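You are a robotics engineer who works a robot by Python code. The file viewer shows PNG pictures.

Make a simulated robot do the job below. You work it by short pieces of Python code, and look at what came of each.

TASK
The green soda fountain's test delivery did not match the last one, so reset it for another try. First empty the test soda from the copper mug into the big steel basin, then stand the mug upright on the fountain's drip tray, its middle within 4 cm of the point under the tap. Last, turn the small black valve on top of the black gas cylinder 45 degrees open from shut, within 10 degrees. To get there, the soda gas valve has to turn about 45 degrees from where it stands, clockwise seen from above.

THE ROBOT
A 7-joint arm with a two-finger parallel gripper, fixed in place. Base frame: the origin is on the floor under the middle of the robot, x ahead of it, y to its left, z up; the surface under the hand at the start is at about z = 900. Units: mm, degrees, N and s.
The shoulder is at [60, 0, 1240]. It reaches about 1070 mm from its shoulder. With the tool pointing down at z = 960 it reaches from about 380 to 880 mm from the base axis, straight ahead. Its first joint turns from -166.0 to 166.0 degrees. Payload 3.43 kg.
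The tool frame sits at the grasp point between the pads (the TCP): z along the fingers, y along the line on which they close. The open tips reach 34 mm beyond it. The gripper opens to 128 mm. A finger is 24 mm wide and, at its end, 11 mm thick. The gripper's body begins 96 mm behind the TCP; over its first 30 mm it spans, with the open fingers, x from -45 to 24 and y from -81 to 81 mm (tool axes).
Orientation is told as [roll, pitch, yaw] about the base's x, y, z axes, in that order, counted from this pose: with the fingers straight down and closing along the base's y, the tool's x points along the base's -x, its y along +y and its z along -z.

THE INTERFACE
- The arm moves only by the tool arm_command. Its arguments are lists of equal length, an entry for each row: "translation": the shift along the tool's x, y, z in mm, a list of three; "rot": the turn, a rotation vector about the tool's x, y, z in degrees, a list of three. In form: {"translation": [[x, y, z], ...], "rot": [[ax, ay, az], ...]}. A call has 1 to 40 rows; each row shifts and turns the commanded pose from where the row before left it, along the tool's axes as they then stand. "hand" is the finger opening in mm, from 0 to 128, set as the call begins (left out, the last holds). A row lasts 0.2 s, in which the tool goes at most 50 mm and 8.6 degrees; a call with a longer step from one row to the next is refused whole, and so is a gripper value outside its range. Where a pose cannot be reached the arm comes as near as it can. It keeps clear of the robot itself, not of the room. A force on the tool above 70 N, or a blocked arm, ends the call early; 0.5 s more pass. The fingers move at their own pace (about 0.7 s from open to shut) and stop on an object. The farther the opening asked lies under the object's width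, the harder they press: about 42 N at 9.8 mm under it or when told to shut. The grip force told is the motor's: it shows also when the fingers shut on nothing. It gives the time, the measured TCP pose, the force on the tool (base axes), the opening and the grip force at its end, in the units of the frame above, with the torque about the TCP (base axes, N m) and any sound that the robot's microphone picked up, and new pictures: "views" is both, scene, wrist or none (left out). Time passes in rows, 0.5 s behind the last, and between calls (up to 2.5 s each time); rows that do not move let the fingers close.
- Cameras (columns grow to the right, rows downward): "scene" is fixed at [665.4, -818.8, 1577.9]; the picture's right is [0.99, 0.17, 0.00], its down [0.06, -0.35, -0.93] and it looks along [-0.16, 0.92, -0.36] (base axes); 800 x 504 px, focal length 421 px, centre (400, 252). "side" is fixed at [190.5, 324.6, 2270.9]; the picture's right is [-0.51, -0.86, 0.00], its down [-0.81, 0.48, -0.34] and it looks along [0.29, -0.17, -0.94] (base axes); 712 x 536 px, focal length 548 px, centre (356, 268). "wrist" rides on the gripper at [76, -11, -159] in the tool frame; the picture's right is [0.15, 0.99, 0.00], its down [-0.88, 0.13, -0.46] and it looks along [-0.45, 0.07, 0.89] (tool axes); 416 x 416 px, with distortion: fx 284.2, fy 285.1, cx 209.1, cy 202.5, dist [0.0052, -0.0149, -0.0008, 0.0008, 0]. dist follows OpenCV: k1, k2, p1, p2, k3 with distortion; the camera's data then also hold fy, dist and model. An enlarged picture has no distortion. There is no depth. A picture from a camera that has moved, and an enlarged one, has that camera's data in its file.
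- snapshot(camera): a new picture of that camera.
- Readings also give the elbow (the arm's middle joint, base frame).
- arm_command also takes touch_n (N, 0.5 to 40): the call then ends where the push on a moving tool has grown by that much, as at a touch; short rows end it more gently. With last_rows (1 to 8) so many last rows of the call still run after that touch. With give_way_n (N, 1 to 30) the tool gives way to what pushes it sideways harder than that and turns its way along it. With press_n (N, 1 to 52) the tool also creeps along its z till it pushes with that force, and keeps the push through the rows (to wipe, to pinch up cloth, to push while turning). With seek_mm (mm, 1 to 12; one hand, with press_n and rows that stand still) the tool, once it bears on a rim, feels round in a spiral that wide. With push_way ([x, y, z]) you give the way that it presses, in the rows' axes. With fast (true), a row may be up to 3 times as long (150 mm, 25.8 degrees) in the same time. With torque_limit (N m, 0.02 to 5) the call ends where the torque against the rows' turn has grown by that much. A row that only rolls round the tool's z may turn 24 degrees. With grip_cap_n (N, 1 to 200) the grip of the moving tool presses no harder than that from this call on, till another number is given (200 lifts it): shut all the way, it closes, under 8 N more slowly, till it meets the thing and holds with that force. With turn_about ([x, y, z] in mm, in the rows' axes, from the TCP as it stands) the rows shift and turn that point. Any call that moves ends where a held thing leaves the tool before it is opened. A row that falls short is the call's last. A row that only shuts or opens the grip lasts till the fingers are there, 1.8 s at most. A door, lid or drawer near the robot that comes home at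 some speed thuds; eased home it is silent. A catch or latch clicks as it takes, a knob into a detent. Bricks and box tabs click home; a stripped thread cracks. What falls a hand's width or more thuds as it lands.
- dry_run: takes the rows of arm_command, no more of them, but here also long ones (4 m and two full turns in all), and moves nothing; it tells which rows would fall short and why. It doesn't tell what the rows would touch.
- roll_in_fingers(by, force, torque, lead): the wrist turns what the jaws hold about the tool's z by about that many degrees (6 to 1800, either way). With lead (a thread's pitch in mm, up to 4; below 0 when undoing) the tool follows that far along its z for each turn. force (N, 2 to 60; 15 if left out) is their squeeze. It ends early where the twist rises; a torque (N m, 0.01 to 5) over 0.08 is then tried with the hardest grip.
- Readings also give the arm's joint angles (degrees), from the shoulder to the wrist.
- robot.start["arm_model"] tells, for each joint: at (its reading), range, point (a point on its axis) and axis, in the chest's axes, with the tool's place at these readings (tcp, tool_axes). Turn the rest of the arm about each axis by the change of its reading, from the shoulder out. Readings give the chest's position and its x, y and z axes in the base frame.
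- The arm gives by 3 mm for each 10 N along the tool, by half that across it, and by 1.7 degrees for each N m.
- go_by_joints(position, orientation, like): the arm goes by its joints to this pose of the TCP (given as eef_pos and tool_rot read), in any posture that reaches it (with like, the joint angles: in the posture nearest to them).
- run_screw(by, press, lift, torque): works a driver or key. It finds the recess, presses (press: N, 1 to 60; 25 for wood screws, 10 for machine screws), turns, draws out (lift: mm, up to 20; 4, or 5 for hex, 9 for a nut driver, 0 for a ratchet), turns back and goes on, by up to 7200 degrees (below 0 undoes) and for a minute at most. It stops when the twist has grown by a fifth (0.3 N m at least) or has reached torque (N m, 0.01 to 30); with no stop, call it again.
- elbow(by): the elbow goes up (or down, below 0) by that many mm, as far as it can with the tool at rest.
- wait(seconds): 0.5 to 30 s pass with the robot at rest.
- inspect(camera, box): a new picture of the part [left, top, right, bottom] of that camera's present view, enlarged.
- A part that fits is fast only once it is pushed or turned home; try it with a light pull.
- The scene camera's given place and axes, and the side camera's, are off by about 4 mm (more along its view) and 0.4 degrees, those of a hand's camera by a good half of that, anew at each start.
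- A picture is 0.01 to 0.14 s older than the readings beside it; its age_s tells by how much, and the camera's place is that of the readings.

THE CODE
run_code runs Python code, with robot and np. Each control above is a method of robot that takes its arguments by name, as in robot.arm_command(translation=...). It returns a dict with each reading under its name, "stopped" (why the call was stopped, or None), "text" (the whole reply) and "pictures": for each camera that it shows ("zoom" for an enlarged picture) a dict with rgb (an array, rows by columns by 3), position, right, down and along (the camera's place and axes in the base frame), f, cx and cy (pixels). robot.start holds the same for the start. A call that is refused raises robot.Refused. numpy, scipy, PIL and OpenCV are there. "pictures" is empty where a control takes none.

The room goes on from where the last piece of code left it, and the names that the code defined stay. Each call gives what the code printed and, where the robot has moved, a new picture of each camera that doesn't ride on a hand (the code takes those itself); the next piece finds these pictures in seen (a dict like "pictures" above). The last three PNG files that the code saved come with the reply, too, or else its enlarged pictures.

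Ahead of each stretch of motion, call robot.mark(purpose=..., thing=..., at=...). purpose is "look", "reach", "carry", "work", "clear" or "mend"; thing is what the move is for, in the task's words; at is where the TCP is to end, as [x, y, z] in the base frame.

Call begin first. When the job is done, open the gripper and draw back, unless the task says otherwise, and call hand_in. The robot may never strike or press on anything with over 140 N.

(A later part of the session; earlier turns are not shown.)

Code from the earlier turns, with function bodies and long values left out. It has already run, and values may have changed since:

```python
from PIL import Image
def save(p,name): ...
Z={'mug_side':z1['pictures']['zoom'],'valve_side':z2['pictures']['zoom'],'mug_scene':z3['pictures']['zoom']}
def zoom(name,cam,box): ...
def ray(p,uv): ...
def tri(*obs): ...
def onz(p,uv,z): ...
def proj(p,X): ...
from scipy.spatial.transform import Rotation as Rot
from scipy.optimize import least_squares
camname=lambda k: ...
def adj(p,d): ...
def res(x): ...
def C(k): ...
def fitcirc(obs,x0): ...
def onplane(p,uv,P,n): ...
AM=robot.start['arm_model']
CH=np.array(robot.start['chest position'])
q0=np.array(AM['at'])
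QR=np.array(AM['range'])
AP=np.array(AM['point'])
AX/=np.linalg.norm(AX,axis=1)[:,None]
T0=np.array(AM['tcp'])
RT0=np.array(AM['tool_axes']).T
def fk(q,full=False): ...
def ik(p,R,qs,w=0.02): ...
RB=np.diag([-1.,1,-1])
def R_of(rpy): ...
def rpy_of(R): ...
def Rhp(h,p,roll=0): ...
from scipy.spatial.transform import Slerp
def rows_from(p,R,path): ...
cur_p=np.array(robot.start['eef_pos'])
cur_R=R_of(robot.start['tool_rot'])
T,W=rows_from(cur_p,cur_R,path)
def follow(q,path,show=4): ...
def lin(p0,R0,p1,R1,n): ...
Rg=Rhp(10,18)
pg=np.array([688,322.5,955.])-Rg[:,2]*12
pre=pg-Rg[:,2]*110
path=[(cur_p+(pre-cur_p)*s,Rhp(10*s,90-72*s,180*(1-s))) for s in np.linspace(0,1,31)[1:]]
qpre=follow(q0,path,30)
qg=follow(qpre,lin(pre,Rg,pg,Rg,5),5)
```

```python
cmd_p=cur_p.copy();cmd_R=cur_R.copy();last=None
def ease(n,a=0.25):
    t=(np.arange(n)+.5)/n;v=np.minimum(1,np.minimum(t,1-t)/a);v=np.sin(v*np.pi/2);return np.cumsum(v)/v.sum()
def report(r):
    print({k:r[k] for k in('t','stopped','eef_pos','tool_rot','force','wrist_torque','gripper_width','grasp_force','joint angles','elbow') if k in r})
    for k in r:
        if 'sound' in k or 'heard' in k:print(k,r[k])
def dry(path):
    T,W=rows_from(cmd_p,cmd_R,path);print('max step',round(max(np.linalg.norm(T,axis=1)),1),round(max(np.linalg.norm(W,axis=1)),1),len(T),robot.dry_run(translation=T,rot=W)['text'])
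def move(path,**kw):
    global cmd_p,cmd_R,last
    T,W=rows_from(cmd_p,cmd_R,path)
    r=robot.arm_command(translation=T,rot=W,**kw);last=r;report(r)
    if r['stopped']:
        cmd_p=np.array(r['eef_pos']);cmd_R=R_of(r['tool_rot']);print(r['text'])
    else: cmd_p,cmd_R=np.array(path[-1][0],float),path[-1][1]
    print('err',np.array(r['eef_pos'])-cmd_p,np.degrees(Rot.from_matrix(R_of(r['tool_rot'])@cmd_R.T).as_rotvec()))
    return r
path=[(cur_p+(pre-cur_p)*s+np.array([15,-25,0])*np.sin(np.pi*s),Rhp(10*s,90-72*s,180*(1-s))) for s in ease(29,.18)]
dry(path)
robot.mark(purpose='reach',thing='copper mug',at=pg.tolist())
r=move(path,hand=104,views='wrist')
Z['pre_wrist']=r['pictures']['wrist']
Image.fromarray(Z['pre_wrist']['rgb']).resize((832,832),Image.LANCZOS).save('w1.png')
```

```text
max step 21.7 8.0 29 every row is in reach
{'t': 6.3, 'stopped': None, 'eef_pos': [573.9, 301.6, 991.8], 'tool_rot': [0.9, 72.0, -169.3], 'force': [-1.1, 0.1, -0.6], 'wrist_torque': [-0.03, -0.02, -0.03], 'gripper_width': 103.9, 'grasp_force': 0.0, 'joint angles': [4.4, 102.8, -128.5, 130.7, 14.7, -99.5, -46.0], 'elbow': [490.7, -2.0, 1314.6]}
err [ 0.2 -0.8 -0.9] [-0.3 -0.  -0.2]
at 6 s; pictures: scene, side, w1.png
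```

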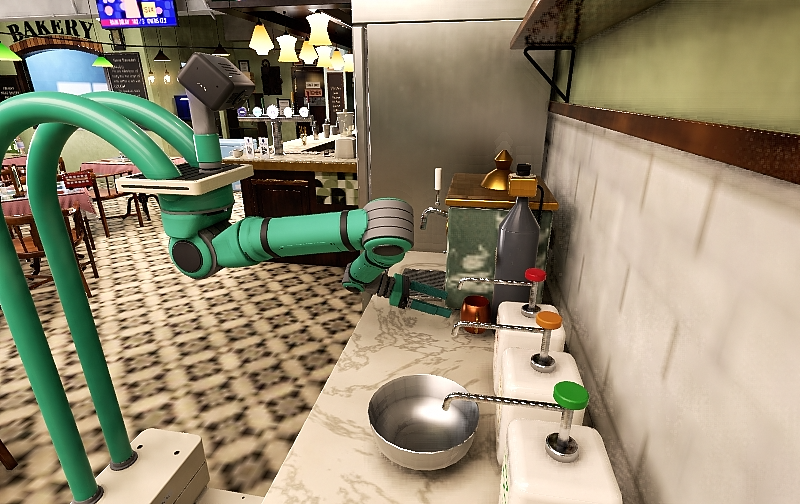

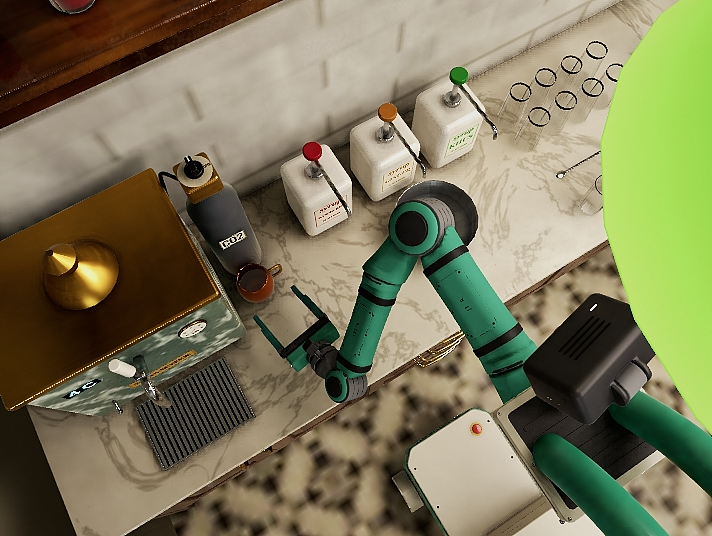

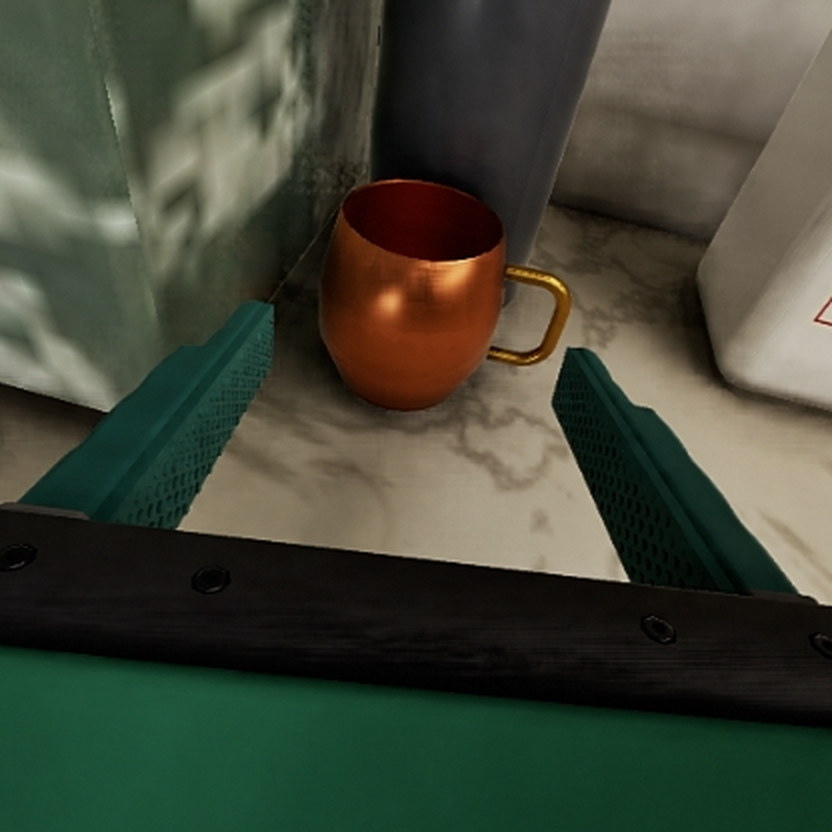

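```python
zoom('m1_wrist','wrist',[150,75,310,235])
zoom('m1b_wrist','wrist',[230,120,310,210])
zoom('m1_side','side',[225,245,345,375])
for k in('m1_wrist','m1b_wrist'):
    Image.fromarray(Z[k]['rgb']).resize((832,832),Image.LANCZOS).save(k+'.png')
save(Z['m1_side'],'m1s.png')
```

```text
at 6 s; pictures: m1_wrist.png, m1b_wrist.png, m1s.png
```

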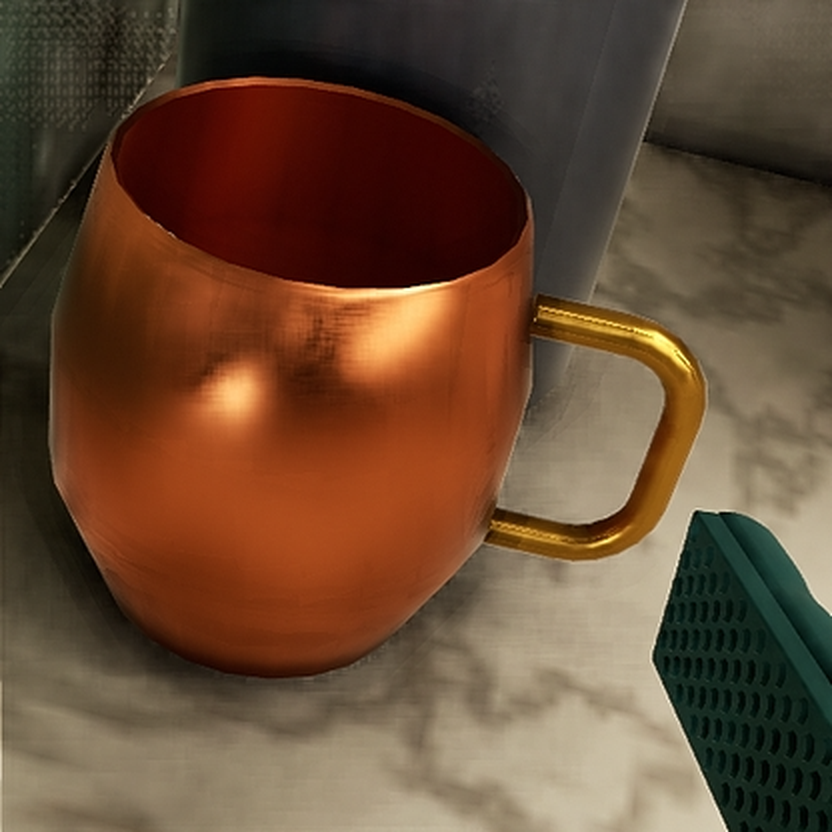

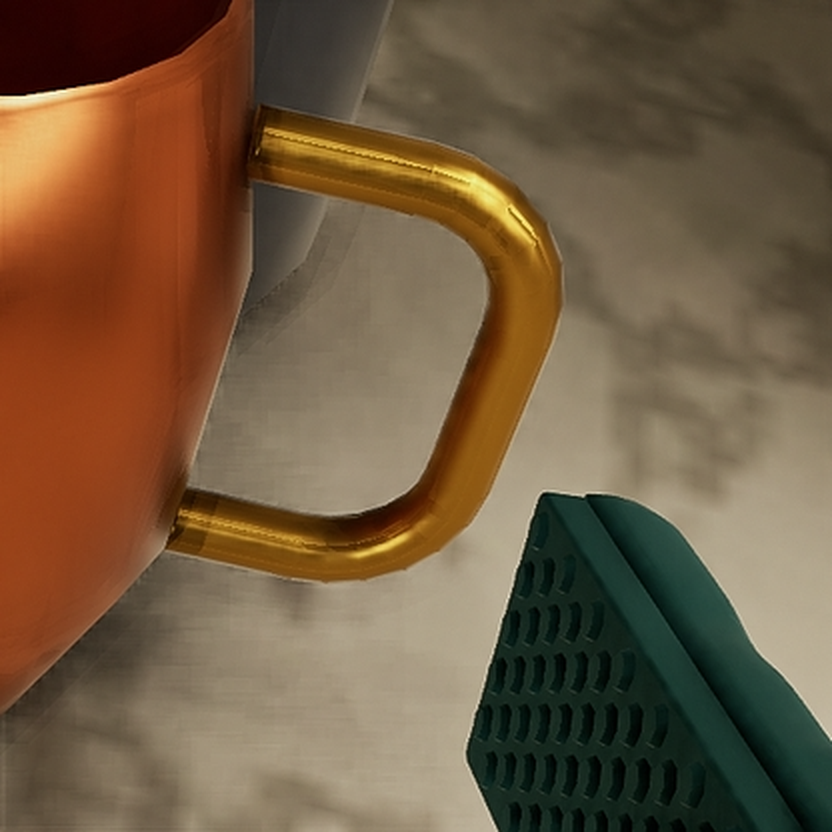

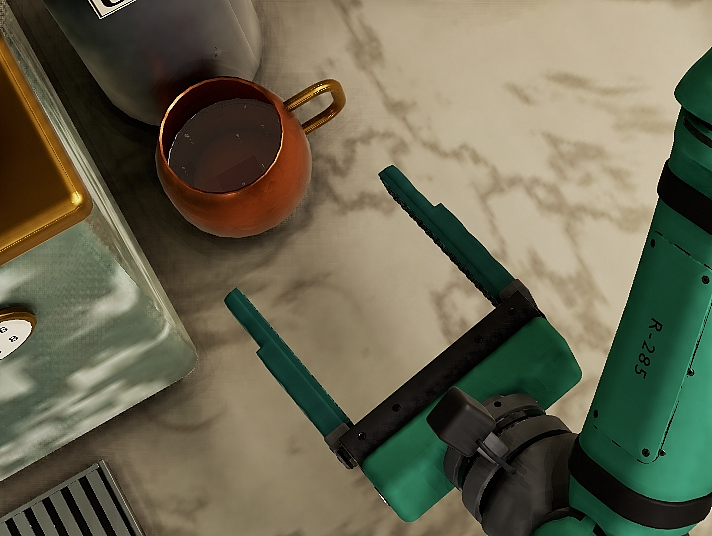

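```python
mp=np.array(r['eef_pos']);mR=R_of(r['tool_rot'])
def tw(v):return mp+mR@np.array(v,float)
def wt(X):return mR.T@(np.array(X)-mp)
print('right finger tip inner top/bot',proj(Z['m1b_wrist'],np.array([tw([12,52,34]),tw([-12,52,34]),tw([12,63,34])]))*2,'seen (541,492),(467,755)')
print('left',proj(Z['pre_wrist'],np.array([tw([12,-52,34]),tw([-12,-52,34])]))*2,'seen (274,305),(272,362)')
print('side',proj(C('m1_side'),np.array([tw([12,52,34]),tw([12,63,34]),tw([12,-52,34]),tw([12,-63,34])])),'seen (378,174),(394,164),(238,288),(223,299)')
P=Z['m1b_wrist']
for nm,uv in[('top in',(300,190)),('top in2',(420,218)),('corner',(485,275)),('bar in',(455,385)),('bar in low',(420,480)),('bot in',(330,516)),('bot in2',(210,493)),('belly',(250,275)),('belly2',(215,400)),('out',(545,345)),('top out',(350,126)),('bot out',(320,582))]:
    X=onplane(P,np.array(uv)/2,[689,0,0],np.array([1,0,0]));print(nm,X,wt(X))
Z['m1raw']=Z['m1_wrist']
obs=[(Z['m1_wrist'],[np.array(u)/2 for u in[(108,155),(150,102),(250,76),(380,95),(480,145),(532,205),(505,260),(400,290),(280,278),(170,232)]]),
(C('mug_side'),[(233,262),(249,214),(290,185),(325,180),(366,191),(393,221),(397,255),(385,296),(351,326),(310,335),(269,326),(242,299)]),
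(C('mug_scene'),[(283,168),(300,150),(345,142),(395,152),(426,180),(405,201),(360,207),(310,197)])]
s=least_squares(lambda x:np.array([np.linalg.norm(onz(p,uv,x[2])[:2]-x[:2])-x[3] for p,uvs in obs for uv in uvs]),[688,322,990,37]);print(s.x,s.fun)
# belly radius from silhouettes
for uv in[(51,330),(49,440),(55,485),(533,300),(533,385),(515,460),(492,520),(130,622),(400,640)]:
    o,d=ray(Z['m1_wrist'],np.array(uv)/2);t=((s.x[:2]-o[:2])@d[:2])/(d[:2]@d[:2]);X=o+t*d;print(uv,X,np.linalg.norm(X[:2]-s.x[:2]).round(1))
print('handle corner',tri((Z['m1b_wrist'],(250,110)),(C('mug_side'),(462,190))))
print('fountain edge',onz(Z['pre_wrist'],(108/2,412/2),912),onz(C('m1_side'),(196,368),912))
```

```text
right finger tip inner top/bot [[535.6 470.3]
 [458.5 743.3]
 [672.7 489.7]] seen (541,492),(467,755)
left [[275.7 301. ]
 [273.5 364. ]] seen (274,305),(272,362)
side [[373.7 176.6]
 [388.2 165. ]
 [233.5 287.9]
 [218.4 299.9]] seen (378,174),(394,164),(238,288),(223,299)
top in [689.  275.8 969.9] [ 12.7  45.  110.5]
top in2 [689.  263.2 970.1] [ 12.1  57.4 108.4]
corner [689.  254.9 965.4] [  7.2  65.6 108.5]
bar in [689.  253.7 951.4] [ -6.2  66.7 112.6]
bar in low [689.  253.5 938.2] [-18.8  66.8 116.7]
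bot in [689.  261.6 930.4] [-25.8  58.8 120.4]
bot in2 [689.  275.4 929.3] [-26.   45.2 123. ]
belly [689.  278.2 958.6] [  2.   42.6 114.4]
belly2 [689.  277.9 941.9] [-13.8  42.8 119.5]
out [689.  246.3 959. ] [  0.6  74.  109.1]
top out [689.  272.9 978.4] [ 20.5  47.9 107.4]
bot out [689.  260.1 920.8] [-35.   60.2 123.2]
[688.2 322.6 991.   37.5] [ 1.2  0.9  1.9  0.1 -2.1 -1.1 -1.6 -1.5 -1.2 -0.7 -0.3  0.2  0.1  0.1  1.4  1.8  0.5  1.   0.7  0.   0.5  0.2  0.5 -0.6 -1.  -1.8 -0.4 -0.2  0.2  1.2]
(51, 330) [673.  367.6 956.1] 47.5
(49, 440) [673.1 367.5 930.5] 47.4
(55, 485) [673.8 366.2 919. ] 45.9
(533, 300) [686.7 282.6 978.1] 40.0
(533, 385) [685.7 278.2 961.6] 44.4
(515, 460) [685.5 277.4 944.4] 45.3
(492, 520) [685.7 278.2 928.6] 44.4
(130, 622) [681.3 350.1 878.6] 28.4
(400, 640) [687.9 290.  888. ] 32.6
handle corner (array([690.4, 251.4, 970.9]), [3.7, 3.7])
fountain edge [595.4 438.8 912. ] [593.1 404.1 912. ]
at 6 s; pictures: none, as the robot has not moved
```

```python
MC=np.array([688.2,323.5,947.5])
pg=MC-Rg[:,2]*12+np.array([-0.2,0.7,0.8])
p1=pg-Rg[:,2]*55
path=lin(cmd_p,cmd_R,p1,Rg,6)+lin(p1,Rg,pg,Rg,11)
robot.mark(purpose='reach',thing='copper mug',at=pg.tolist())
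r=move(path,touch_n=3,views='wrist')
Z['g_wrist']=r['pictures']['wrist']
Image.fromarray(Z['g_wrist']['rgb']).resize((832,832),Image.LANCZOS).save('w2.png')
save(zoom('g_side','side',[205,235,325,335]),'g_side.png')
```

```text
{'t': 11.2, 'stopped': None, 'eef_pos': [677.5, 321.8, 951.2], 'tool_rot': [0.8, 72.1, -169.5], 'force': [0.5, -0.3, 0.4], 'wrist_torque': [-0.05, 0.01, 0.01], 'gripper_width': 103.9, 'grasp_force': 0.1, 'joint angles': [6.4, 97.5, -128.3, 113.5, 9.9, -85.1, -51.8], 'elbow': [496.3, -15.9, 1273.7]}
err [ 0.7 -0.4 -0.8] [-0.2 -0.1 -0.3]
at 11 s; pictures: scene, side, w2.png, g_side.png
```

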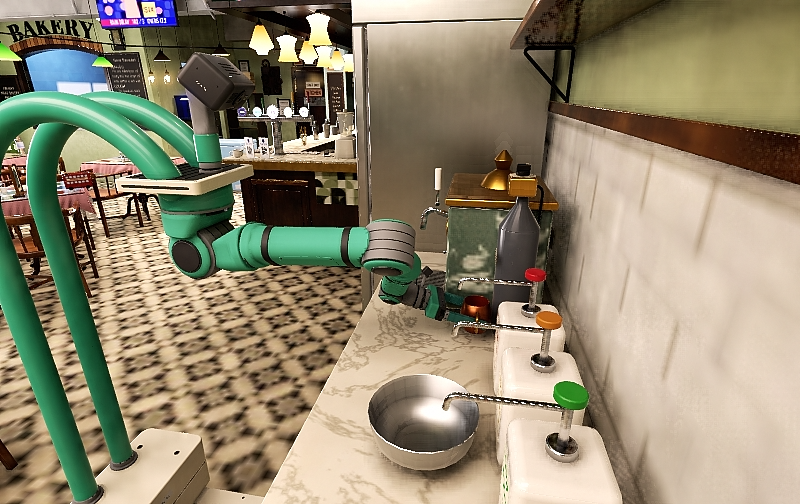

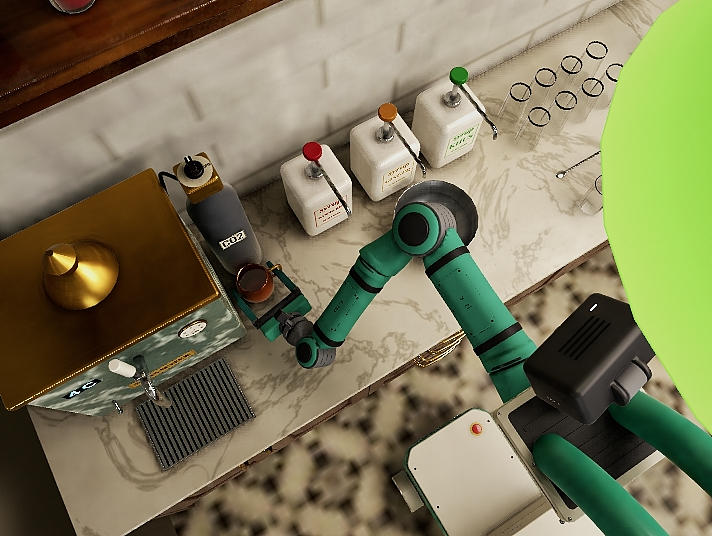

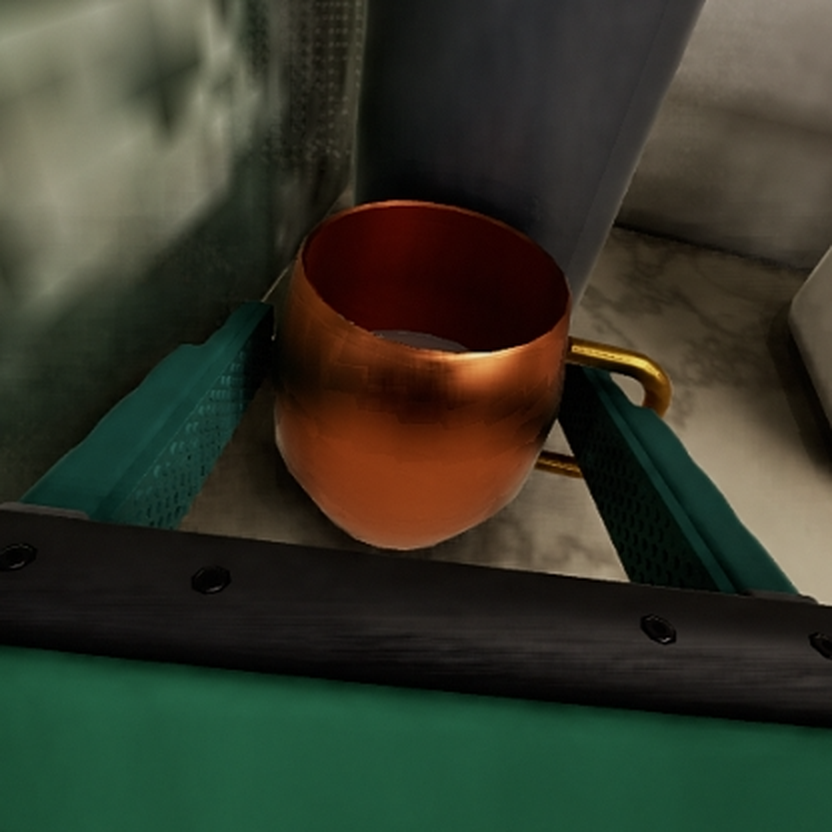

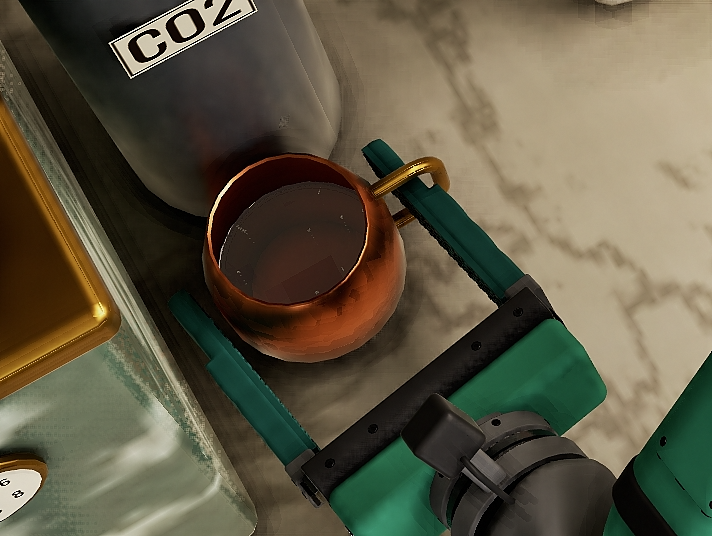

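```python
o,d=ray(Z['g_wrist'],(205,166))
for t in np.arange(200,270,10):X=o+t*d;print(X,np.linalg.norm(X[:2]-MC[:2]).round(1))
r=move([(cmd_p,cmd_R)],hand=0,views='wrist')
Z['g2_wrist']=r['pictures']['wrist']
Image.fromarray(Z['g2_wrist']['rgb']).resize((832,832),Image.LANCZOS).save('w3.png')
mp=np.array(r['eef_pos']);mR=R_of(r['tool_rot'])
MCt=wt(MC);UPt=mR.T@np.array([0,0,1.]);print(MCt,UPt*100)
```

```text
[706.7 331.7 950.1] 20.2
[714.5 332.6 944. ] 27.9
[722.4 333.6 937.8] 35.6
[730.2 334.5 931.7] 43.4
[738.1 335.5 925.6] 51.3
[745.9 336.4 919.5] 59.2
[753.8 337.4 913.4] 67.0
{'t': 12.1, 'stopped': None, 'eef_pos': [677.5, 321.9, 951.3], 'tool_rot': [1.0, 72.0, -169.3], 'force': [-0.1, -1.5, 3.1], 'wrist_torque': [-0.04, 0.04, 0.06], 'gripper_width': 91.1, 'grasp_force': 42.1, 'joint angles': [6.3, 97.5, -128.3, 113.4, 9.9, -85.1, -51.9], 'elbow': [496.3, -15.9, 1273.7]}
err [ 0.7 -0.3 -0.7] [-0.3 -0.1 -0.3]
[-0.3  0.2 11.5] [ 95.1   0.5 -30.9]
at 12 s; pictures: scene, side, w3.png
```

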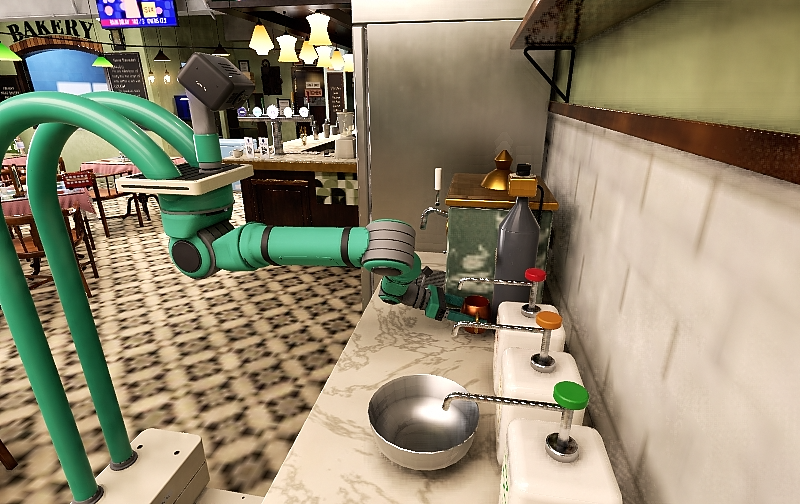

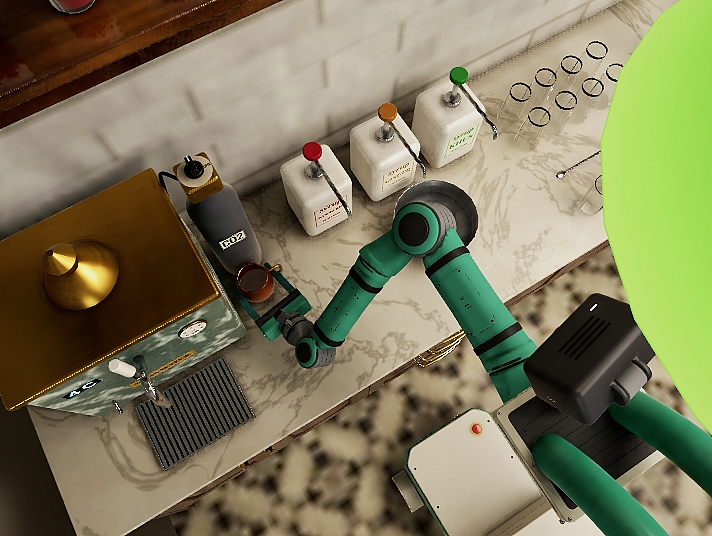

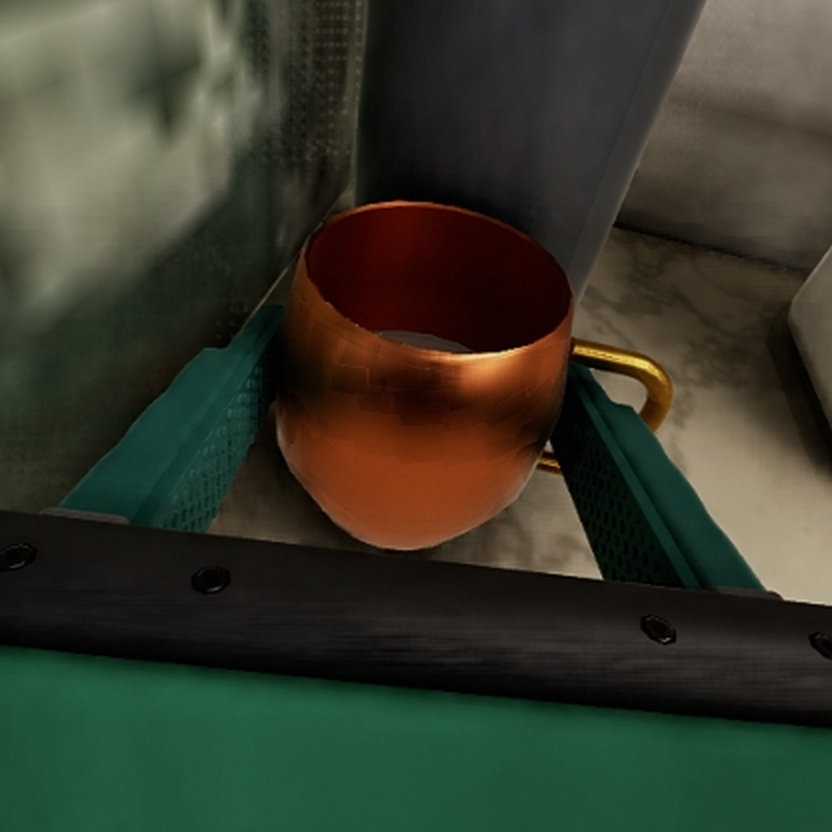

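```python
from scipy.interpolate import CubicSpline,PchipInterpolator
def spline(keys,n,a=.25,wrot=2.5):
    K=np.array(keys,float);d=np.sqrt((np.diff(K[:,:3],axis=0)**2).sum(1)+((wrot*np.diff(K[:,3:],axis=0))**2).sum(1));u=np.r_[0,np.cumsum(d)]
    return PchipInterpolator(u,K)(ease(n,a)*u[-1])
def mugpose(k):
    R=Rhp(*k[3:6]);return(np.array(k[:3])-R@np.array([0,0,12.]),R)
c0=cmd_p+Rg[:,2]*12
BC=np.array([590,-155.])
def pourkeys(H):
    left=np.array([-np.sin(np.radians(H)),np.cos(np.radians(H))])
    f=lambda off,z,roll:[*(BC+np.array([-4,0])-left*off),z,H,18,-roll]
    return [f(62,1062,0),f(64,1060,55),f(58,1054,90),f(40,1054,120),f(22,1056,146)]
def carrykeys(H):
    return [[*c0,10,18,0],[660,316,966,10,18,0],[620,270,995,12,18,0],[600,150,1035,H-4,18,0],[596,20,1060,H,18,0],pourkeys(H)[0]]
for H in(10,20,30):
    pa=[mugpose(k) for k in spline(carrykeys(H),26)];pb=[mugpose(k) for k in spline(pourkeys(H),14)]
    print(H);dry(pa+pb)
    q=follow(np.array(last['joint angles']),pa,7);follow(q,pb,7)
```

```text
10
max step 28.6 12.9 40 would fall short: row 13, 14, 15, 16, 17, 18, 39, 40 (row 13: joint 4 at its end (1 is at the shoulder); short by 10.0 mm and 0.0 degrees; another posture of the arm reaches the last pose)
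7 [ 601.9  243.6 1009.1] [  15.7  104.9 -127.6  134.2    8.4  -92.5  -49.6] 0.0 [ 478.8  -85.  1328.1]
14 [ 585.1   53.4 1060.6] [  47.7  112.7 -126.4  147.    -5.1  -78.   -53.1] 6.7 [ 359.8 -282.1 1385.4]
21 [ 585.  -142.  1065.5] [  83.9  111.3 -121.9  140.5  -24.1  -42.8  -55.4] 0.0 [ 137.8 -407.1 1378. ]
26 [ 585.5 -218.  1065.7] [  93.   108.9 -119.3  133.4  -32.2  -29.1  -51.3] 0.0 [  73.5 -419.2 1362.3]
7 [ 585.5 -217.9 1060.1] [  79.5  123.5 -136.9  133.2  -48.4  -43.6  -98.2] 0.0 [ 156.2 -367.9 1455. ]
14 [ 578.6 -178.6 1059.7] [  75.5  124.  -139.   137.   -45.5  -48.9 -172. ] 6.6 [ 179.9 -359.2 1457.7]
20
max step 29.1 12.9 40 every row is in reach
7 [ 602.1  243.8 1008.9] [  16.4  105.4 -128.2  134.4    6.9  -90.8  -49.7] 0.0 [ 477.1  -89.8 1331.4]
14 [ 585.6   52.5 1060.4] [  47.6  121.5 -134.9  146.3  -18.7  -66.8  -42.2] 0.0 [ 341.  -265.5 1442.9]
21 [ 590.4 -141.6 1065.5] [  75.7  123.3 -135.   135.1  -52.4  -41.3  -23.8] 0.0 [ 181.3 -360.4 1455. ]
26 [ 596.5 -217.2 1065.7] [  82.9  121.  -133.1  126.7  -69.5  -33.7   -9.7] 0.0 [ 136.9 -380.6 1440.2]
7 [ 596.4 -217.1 1060.1] [  78.1  124.  -139.3  126.5  -69.9  -39.4  -80.9] 0.0 [ 163.5 -364.4 1457.6]
14 [ 582.8 -179.6 1059.7] [  77.7  124.  -138.1  132.1  -62.   -40.9 -161.8] 0.0 [ 166.4 -363.2 1458.1]
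30
max step 28.5 12.9 40 every row is in reach
7 [ 602.3  244.1 1008.7] [  16.9  105.8 -128.6  134.6    5.7  -89.3  -49.7] 0.0 [ 475.7  -93.5 1333.9]
14 [ 586.5   54.8 1059.7] [  52.4  122.2 -135.3  142.9  -32.4  -54.3  -38.1] 0.0 [ 316.  -286.6 1447.4]
21 [ 596.1 -139.1 1065.5] [  77.7  121.4 -133.3  128.8  -74.9  -33.9   -7.4] 0.0 [ 171.  -370.5 1443. ]
26 [ 607.1 -214.4 1065.7] [  79.2  121.8 -136.7  119.3  -93.7  -36.    11.8] 0.0 [ 159.1 -373.4 1444. ]
7 [ 607.1 -214.3 1060.1] [  81.6  118.9 -133.4  119.1  -95.6  -32.5  -62.4] 0.0 [ 146.3 -385.9 1425.6]
14 [ 587.1 -179.8 1059.7] [  84.5  117.4 -129.8  125.4  -87.7  -28.9 -144.9] 0.0 [ 129.1 -393.4 1416.9]
at 12 s; pictures: scene, side
```

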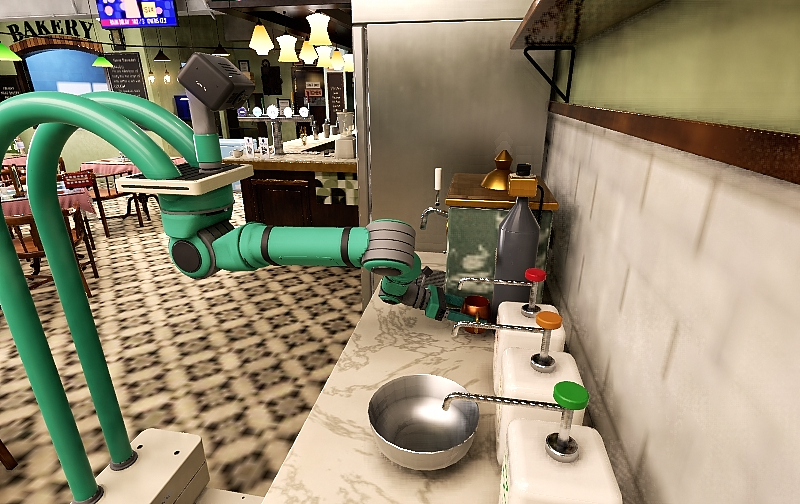

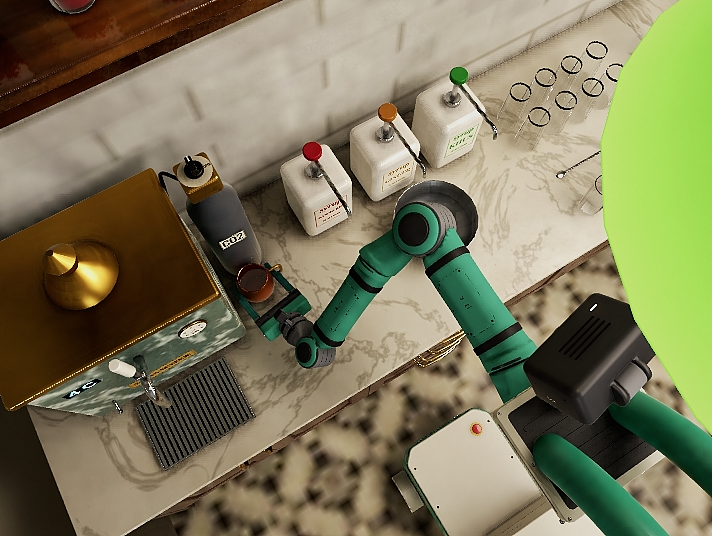

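```python
H=25
pa=[mugpose(k) for k in spline(carrykeys(H),28,.3)];pb=[mugpose(k) for k in spline(pourkeys(H),12)]
dry(pa+pb)
robot.mark(purpose='carry',thing='copper mug to the steel basin',at=pa[-1][0].tolist())
r=move(pa,views='wrist')
Z['b_wrist']=r['pictures']['wrist']
Image.fromarray(Z['b_wrist']['rgb']).resize((832,832),Image.LANCZOS).save('w4.png')
save(zoom('b_scene','scene',[330,310,540,490]),'b_scene.png')
save(zoom('b_side','side',[370,150,550,290]),'b_side.png')
```

```text
max step 28.1 15.0 40 every row is in reach
{'t': 18.0, 'stopped': None, 'eef_pos': [602.8, -217.6, 1065.5], 'tool_rot': [0.8, 72.0, -154.4], 'force': [-0.6, -0.4, -3.6], 'wrist_torque': [-0.02, 0.04, 0.0], 'gripper_width': 91.1, 'grasp_force': 42.5, 'joint angles': [97.9, 95.2, -108.2, 122.9, -37.1, -0.2, -58.7], 'elbow': [40.3, -435.2, 1268.3]}
err [ 0.9 -1.6 -0.2] [-0.2 -0.1 -0.2]
at 18 s; pictures: scene, side, w4.png, b_scene.png, b_side.png
```

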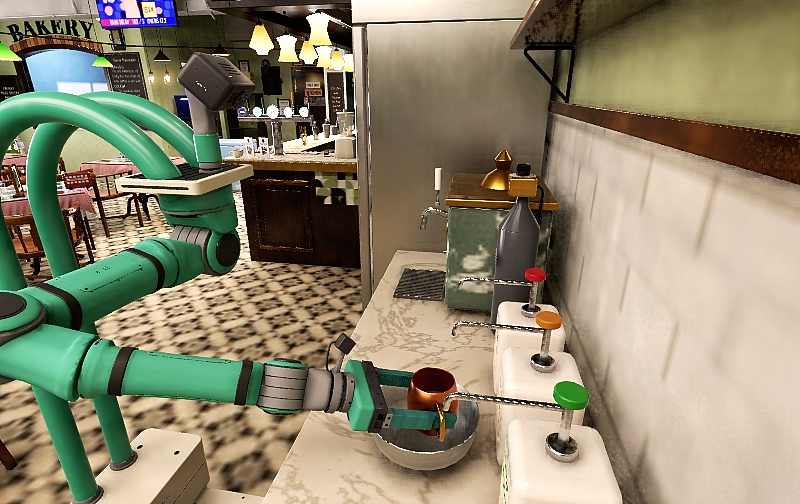

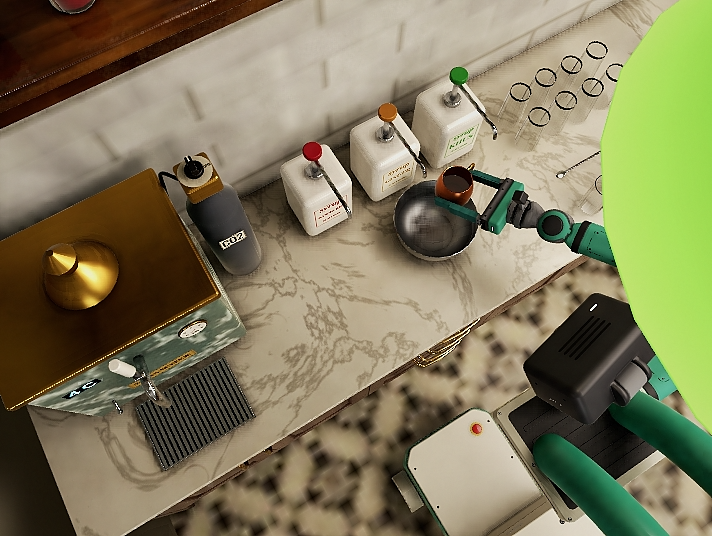

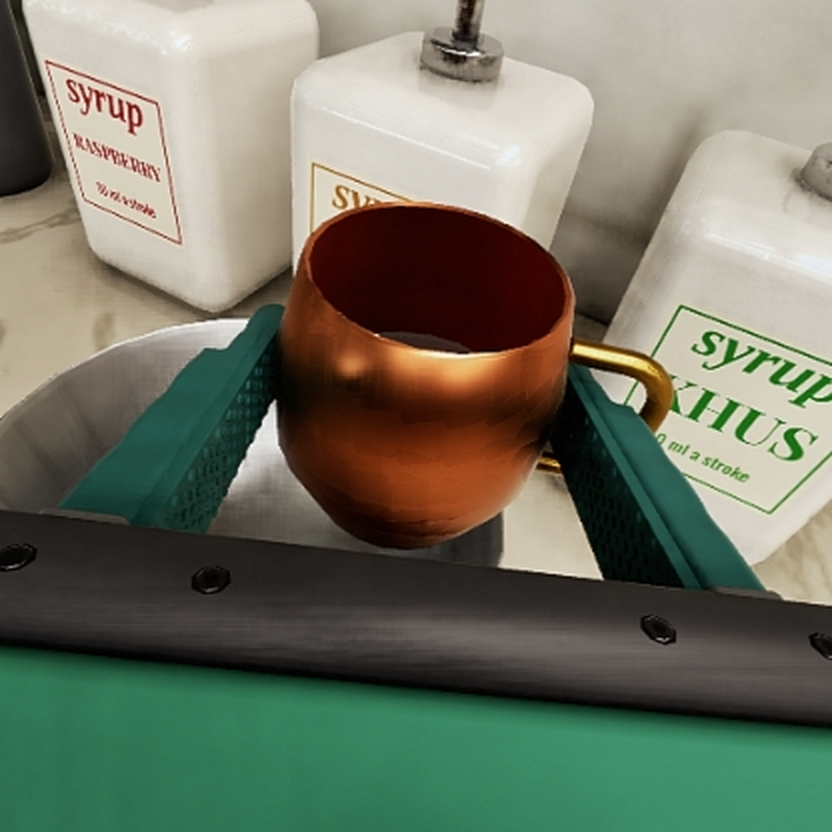

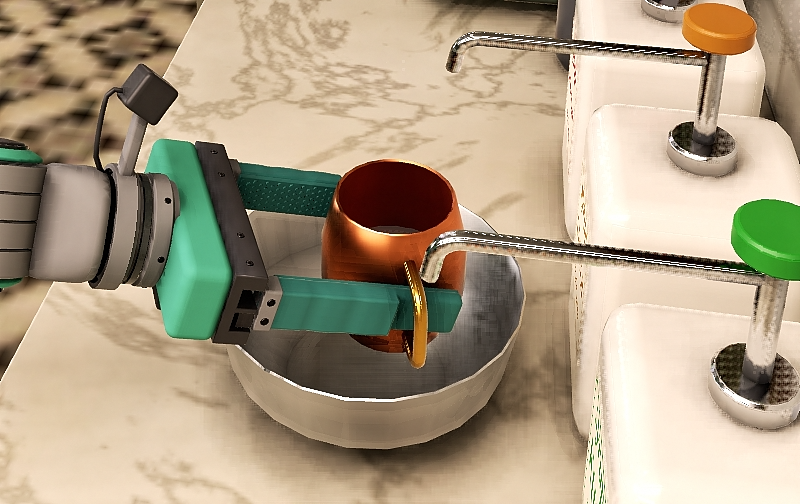

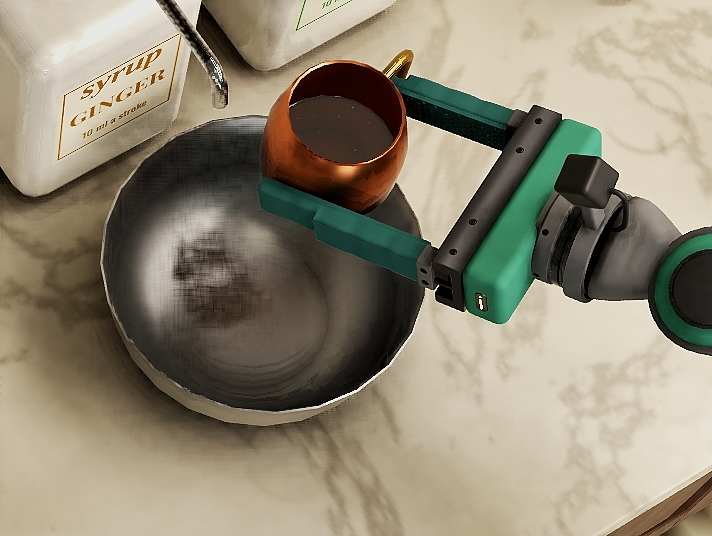

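```python
PK=np.array(pourkeys(H));fP=PchipInterpolator(-PK[:,5],PK)
steps=[3,6,8,8,8,8,7.5,7,6,5,4.5]+[4]*12+[4.5,5,5,5,4.5,3]
rolls=np.cumsum(steps);rolls=rolls*146/rolls[-1];print(rolls)
pb=[mugpose(fP(a)) for a in rolls];pb+= [pb[-1]]*6
for a in(60,75,90,110,130,146):
    p,R=mugpose(fP(a));u=R@UPt;dn=np.array([0,0,-1.])+u*u[2];dn/=np.linalg.norm(dn);print(a,'tilt',np.degrees(np.arccos(u[2])).round(),'lip',p+R@MCt+43.5*u+37.5*dn)
dry(pb)
T,W=rows_from(cmd_p,cmd_R,pb)
if robot.dry_run(translation=T,rot=W)['text'].startswith('every'):
    robot.mark(purpose='work',thing='pour the test soda from the copper mug into the steel basin',at=pb[-1][0].tolist())
    r=move(pb,views='wrist')
    Z['p_wrist']=r['pictures']['wrist']
    Image.fromarray(Z['p_wrist']['rgb']).resize((832,832),Image.LANCZOS).save('w5.png')
    save(zoom('p_scene','scene',[330,310,540,490]),'b_scene.png')
    save(zoom('p_side','side',[370,150,550,290]),'b_side.png')
```

```text
[  3.    9.   17.   25.   33.   41.   48.5  55.5  61.5  66.5  71.   75.   79.   83.   87.   91.   95.   99.  103.  107.  111.  115.  119.  123.5 128.5 133.5
 138.5 143.  146. ]
60 tilt 56.0 lip [ 580.  -166.7 1052.4]
75 tilt 70.0 lip [ 578.6 -169.4 1035.6]
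90 tilt 84.0 lip [ 578.7 -173.1 1021.4]
110 tilt 102.0 lip [ 579.5 -175.  1008.7]
130 tilt 119.0 lip [ 582.7 -175.  1001.1]
146 tilt 131.0 lip [ 586.9 -172.2  999.7]
max step 3.6 8.0 35 every row is in reach
{'t': 25.1, 'stopped': None, 'eef_pos': [586.9, -179.8, 1060.3], 'tool_rot': [59.8, -51.9, -40.3], 'force': [0.3, 0.9, -1.7], 'wrist_torque': [-0.03, -0.01, 0.0], 'gripper_width': 90.9, 'grasp_force': 40.6, 'joint angles': [87.8, 114.3, -125.5, 128.6, -72.2, -24.9, -160.1], 'elbow': [108.1, -402.4, 1399.9]}
err [ 1.9 -0.   0.6] [0.1 0.1 0.1]
at 26 s; pictures: scene, side, w5.png, b_scene.png, b_side.png
```

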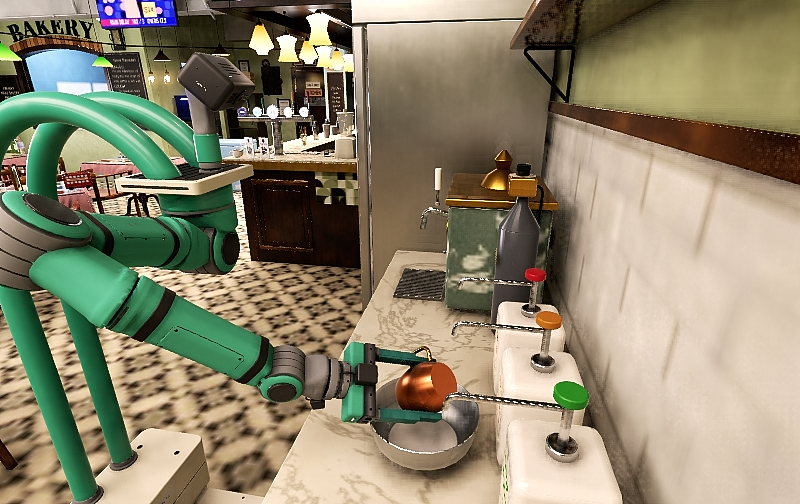

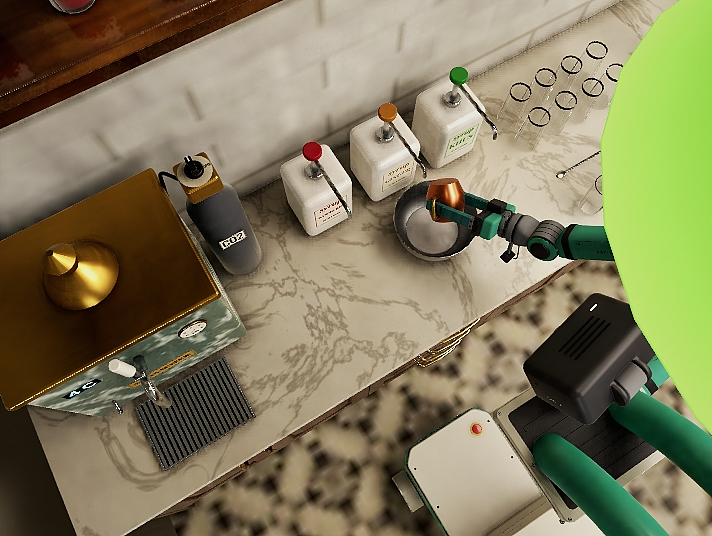

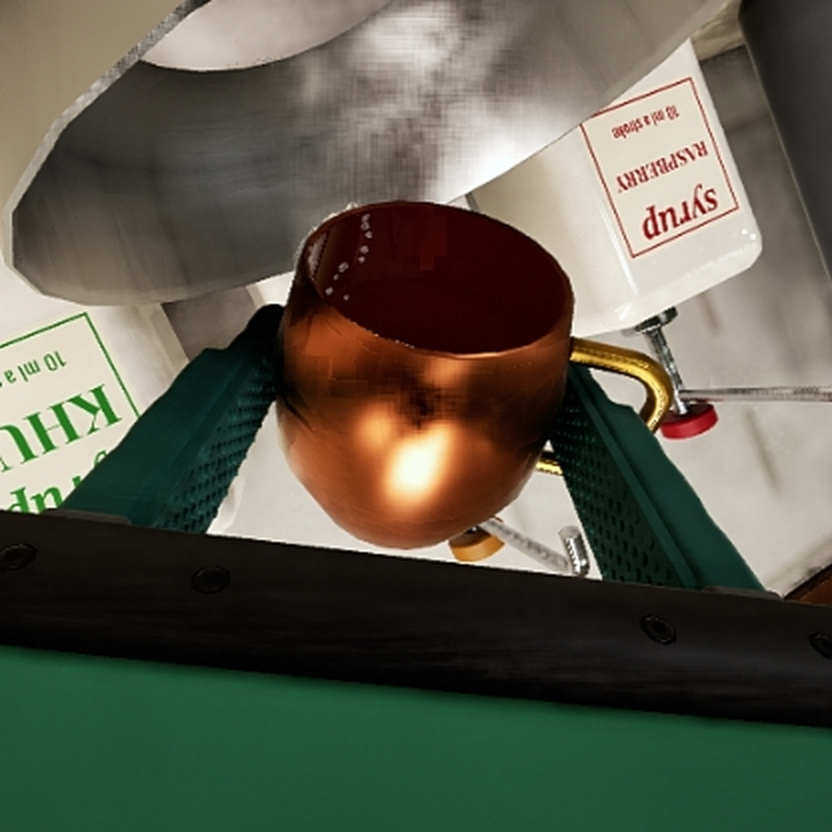

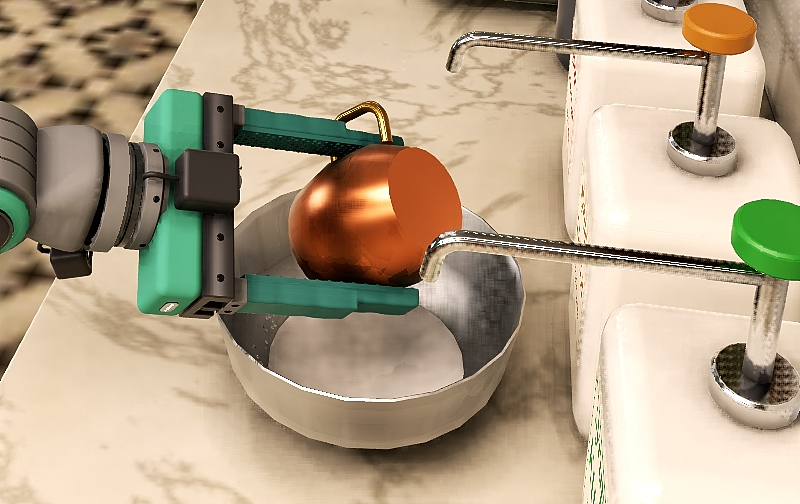

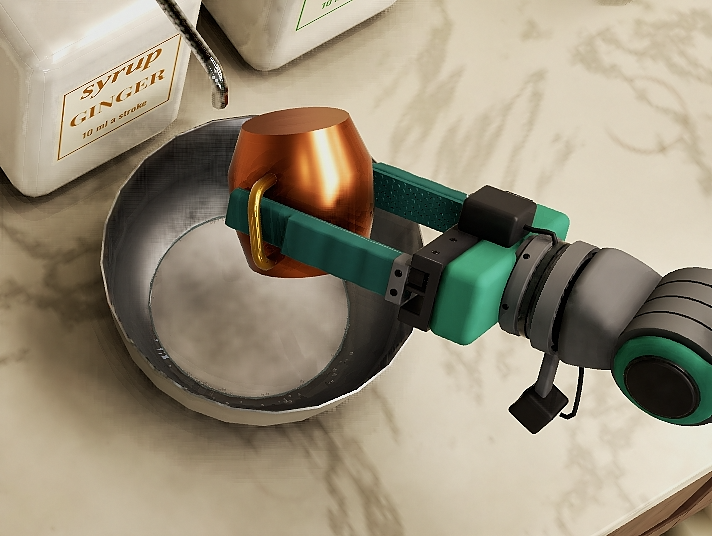

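```python
z=zoom('p2_wrist','wrist',[130,80,300,200]);Image.fromarray(z['rgb']).resize((832,832),Image.LANCZOS).save('w6.png')
c1=cmd_p+cmd_R[:,2]*12
TAP=np.array([485.5,597.])
N=40
rs=np.array([3,6]+[8.2]*15+[7,4.5,2.5]);rl=np.r_[146-np.cumsum(rs)*146/rs.sum(),np.zeros(N-len(rs))]
n0=9
tr=spline([[*c1,25,18],[594,-70,1062,25,18],[596,30,1058,24,18],[575,190,1035,24,18],[500,350,1005,33,18],[484,480,990,42,18],[*TAP,976,48,18]],N-n0,.28,wrot=0)
tr=np.r_[np.tile([*c1,25,18],(n0,1)),tr]
pc=[mugpose([*k,-a]) for k,a in zip(tr,rl)]
dry(pc);follow(np.array(last['joint angles']),pc,4)
```

```text
max step 33.0 8.3 40 every row is in reach
4 [ 585.  -179.8 1059.7] [  91.4  109.  -120.5  128.8  -68.1  -18.8 -142.1] 0.0 [  84.6 -418.8 1361.9]
8 [ 585.  -179.8 1059.7] [  95.   102.4 -115.   128.8  -56.9  -11.4 -123.9] 0.0 [  59.2 -430.2 1316.4]
12 [ 584.3 -154.1 1062.2] [  93.8  101.6 -114.1  131.7  -39.3  -13.6 -108.6] 0.0 [  68.3 -431.  1311.2]
16 [ 583.9  -54.8 1065.5] [  84.   101.1 -114.4  140.3  -17.4  -30.   -95.2] 0.0 [ 141.4 -423.9 1307.5]
20 [ 583.1   73.3 1057. ] [  66.8   91.  -111.7  145.5   -4.5  -54.5  -86.8] 0.0 [ 265.5 -385.3 1232.5]
24 [ 561.1  198.5 1036.5] [  45.6   82.3 -111.6  145.2   -5.   -76.9  -88.3] 0.0 [ 386.5 -280.4 1167.1]
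28 [ 501.1  311.2 1014. ] [  28.7   75.7 -112.4  143.5   -8.4  -86.9  -89.8] 0.0 [ 443.6 -168.1 1117.4]
32 [477.1 434.1 998. ] [  13.9   73.2 -108.7  133.4   -6.9  -83.   -90.9] 0.0 [ 469.1  -61.8 1101.7]
36 [476.4 544.3 985.1] [   2.2   72.9 -104.7  119.8   -4.4  -74.3  -91.3] 0.0 [ 473.2   23.2 1102.3]
40 [477.9 588.5 979.7] [  -2.6   72.9 -103.2  113.5   -3.5  -70.4  -91.4] 0.0 [ 470.2   57.6 1103.4]
at 26 s; pictures: scene, side, w6.png
```

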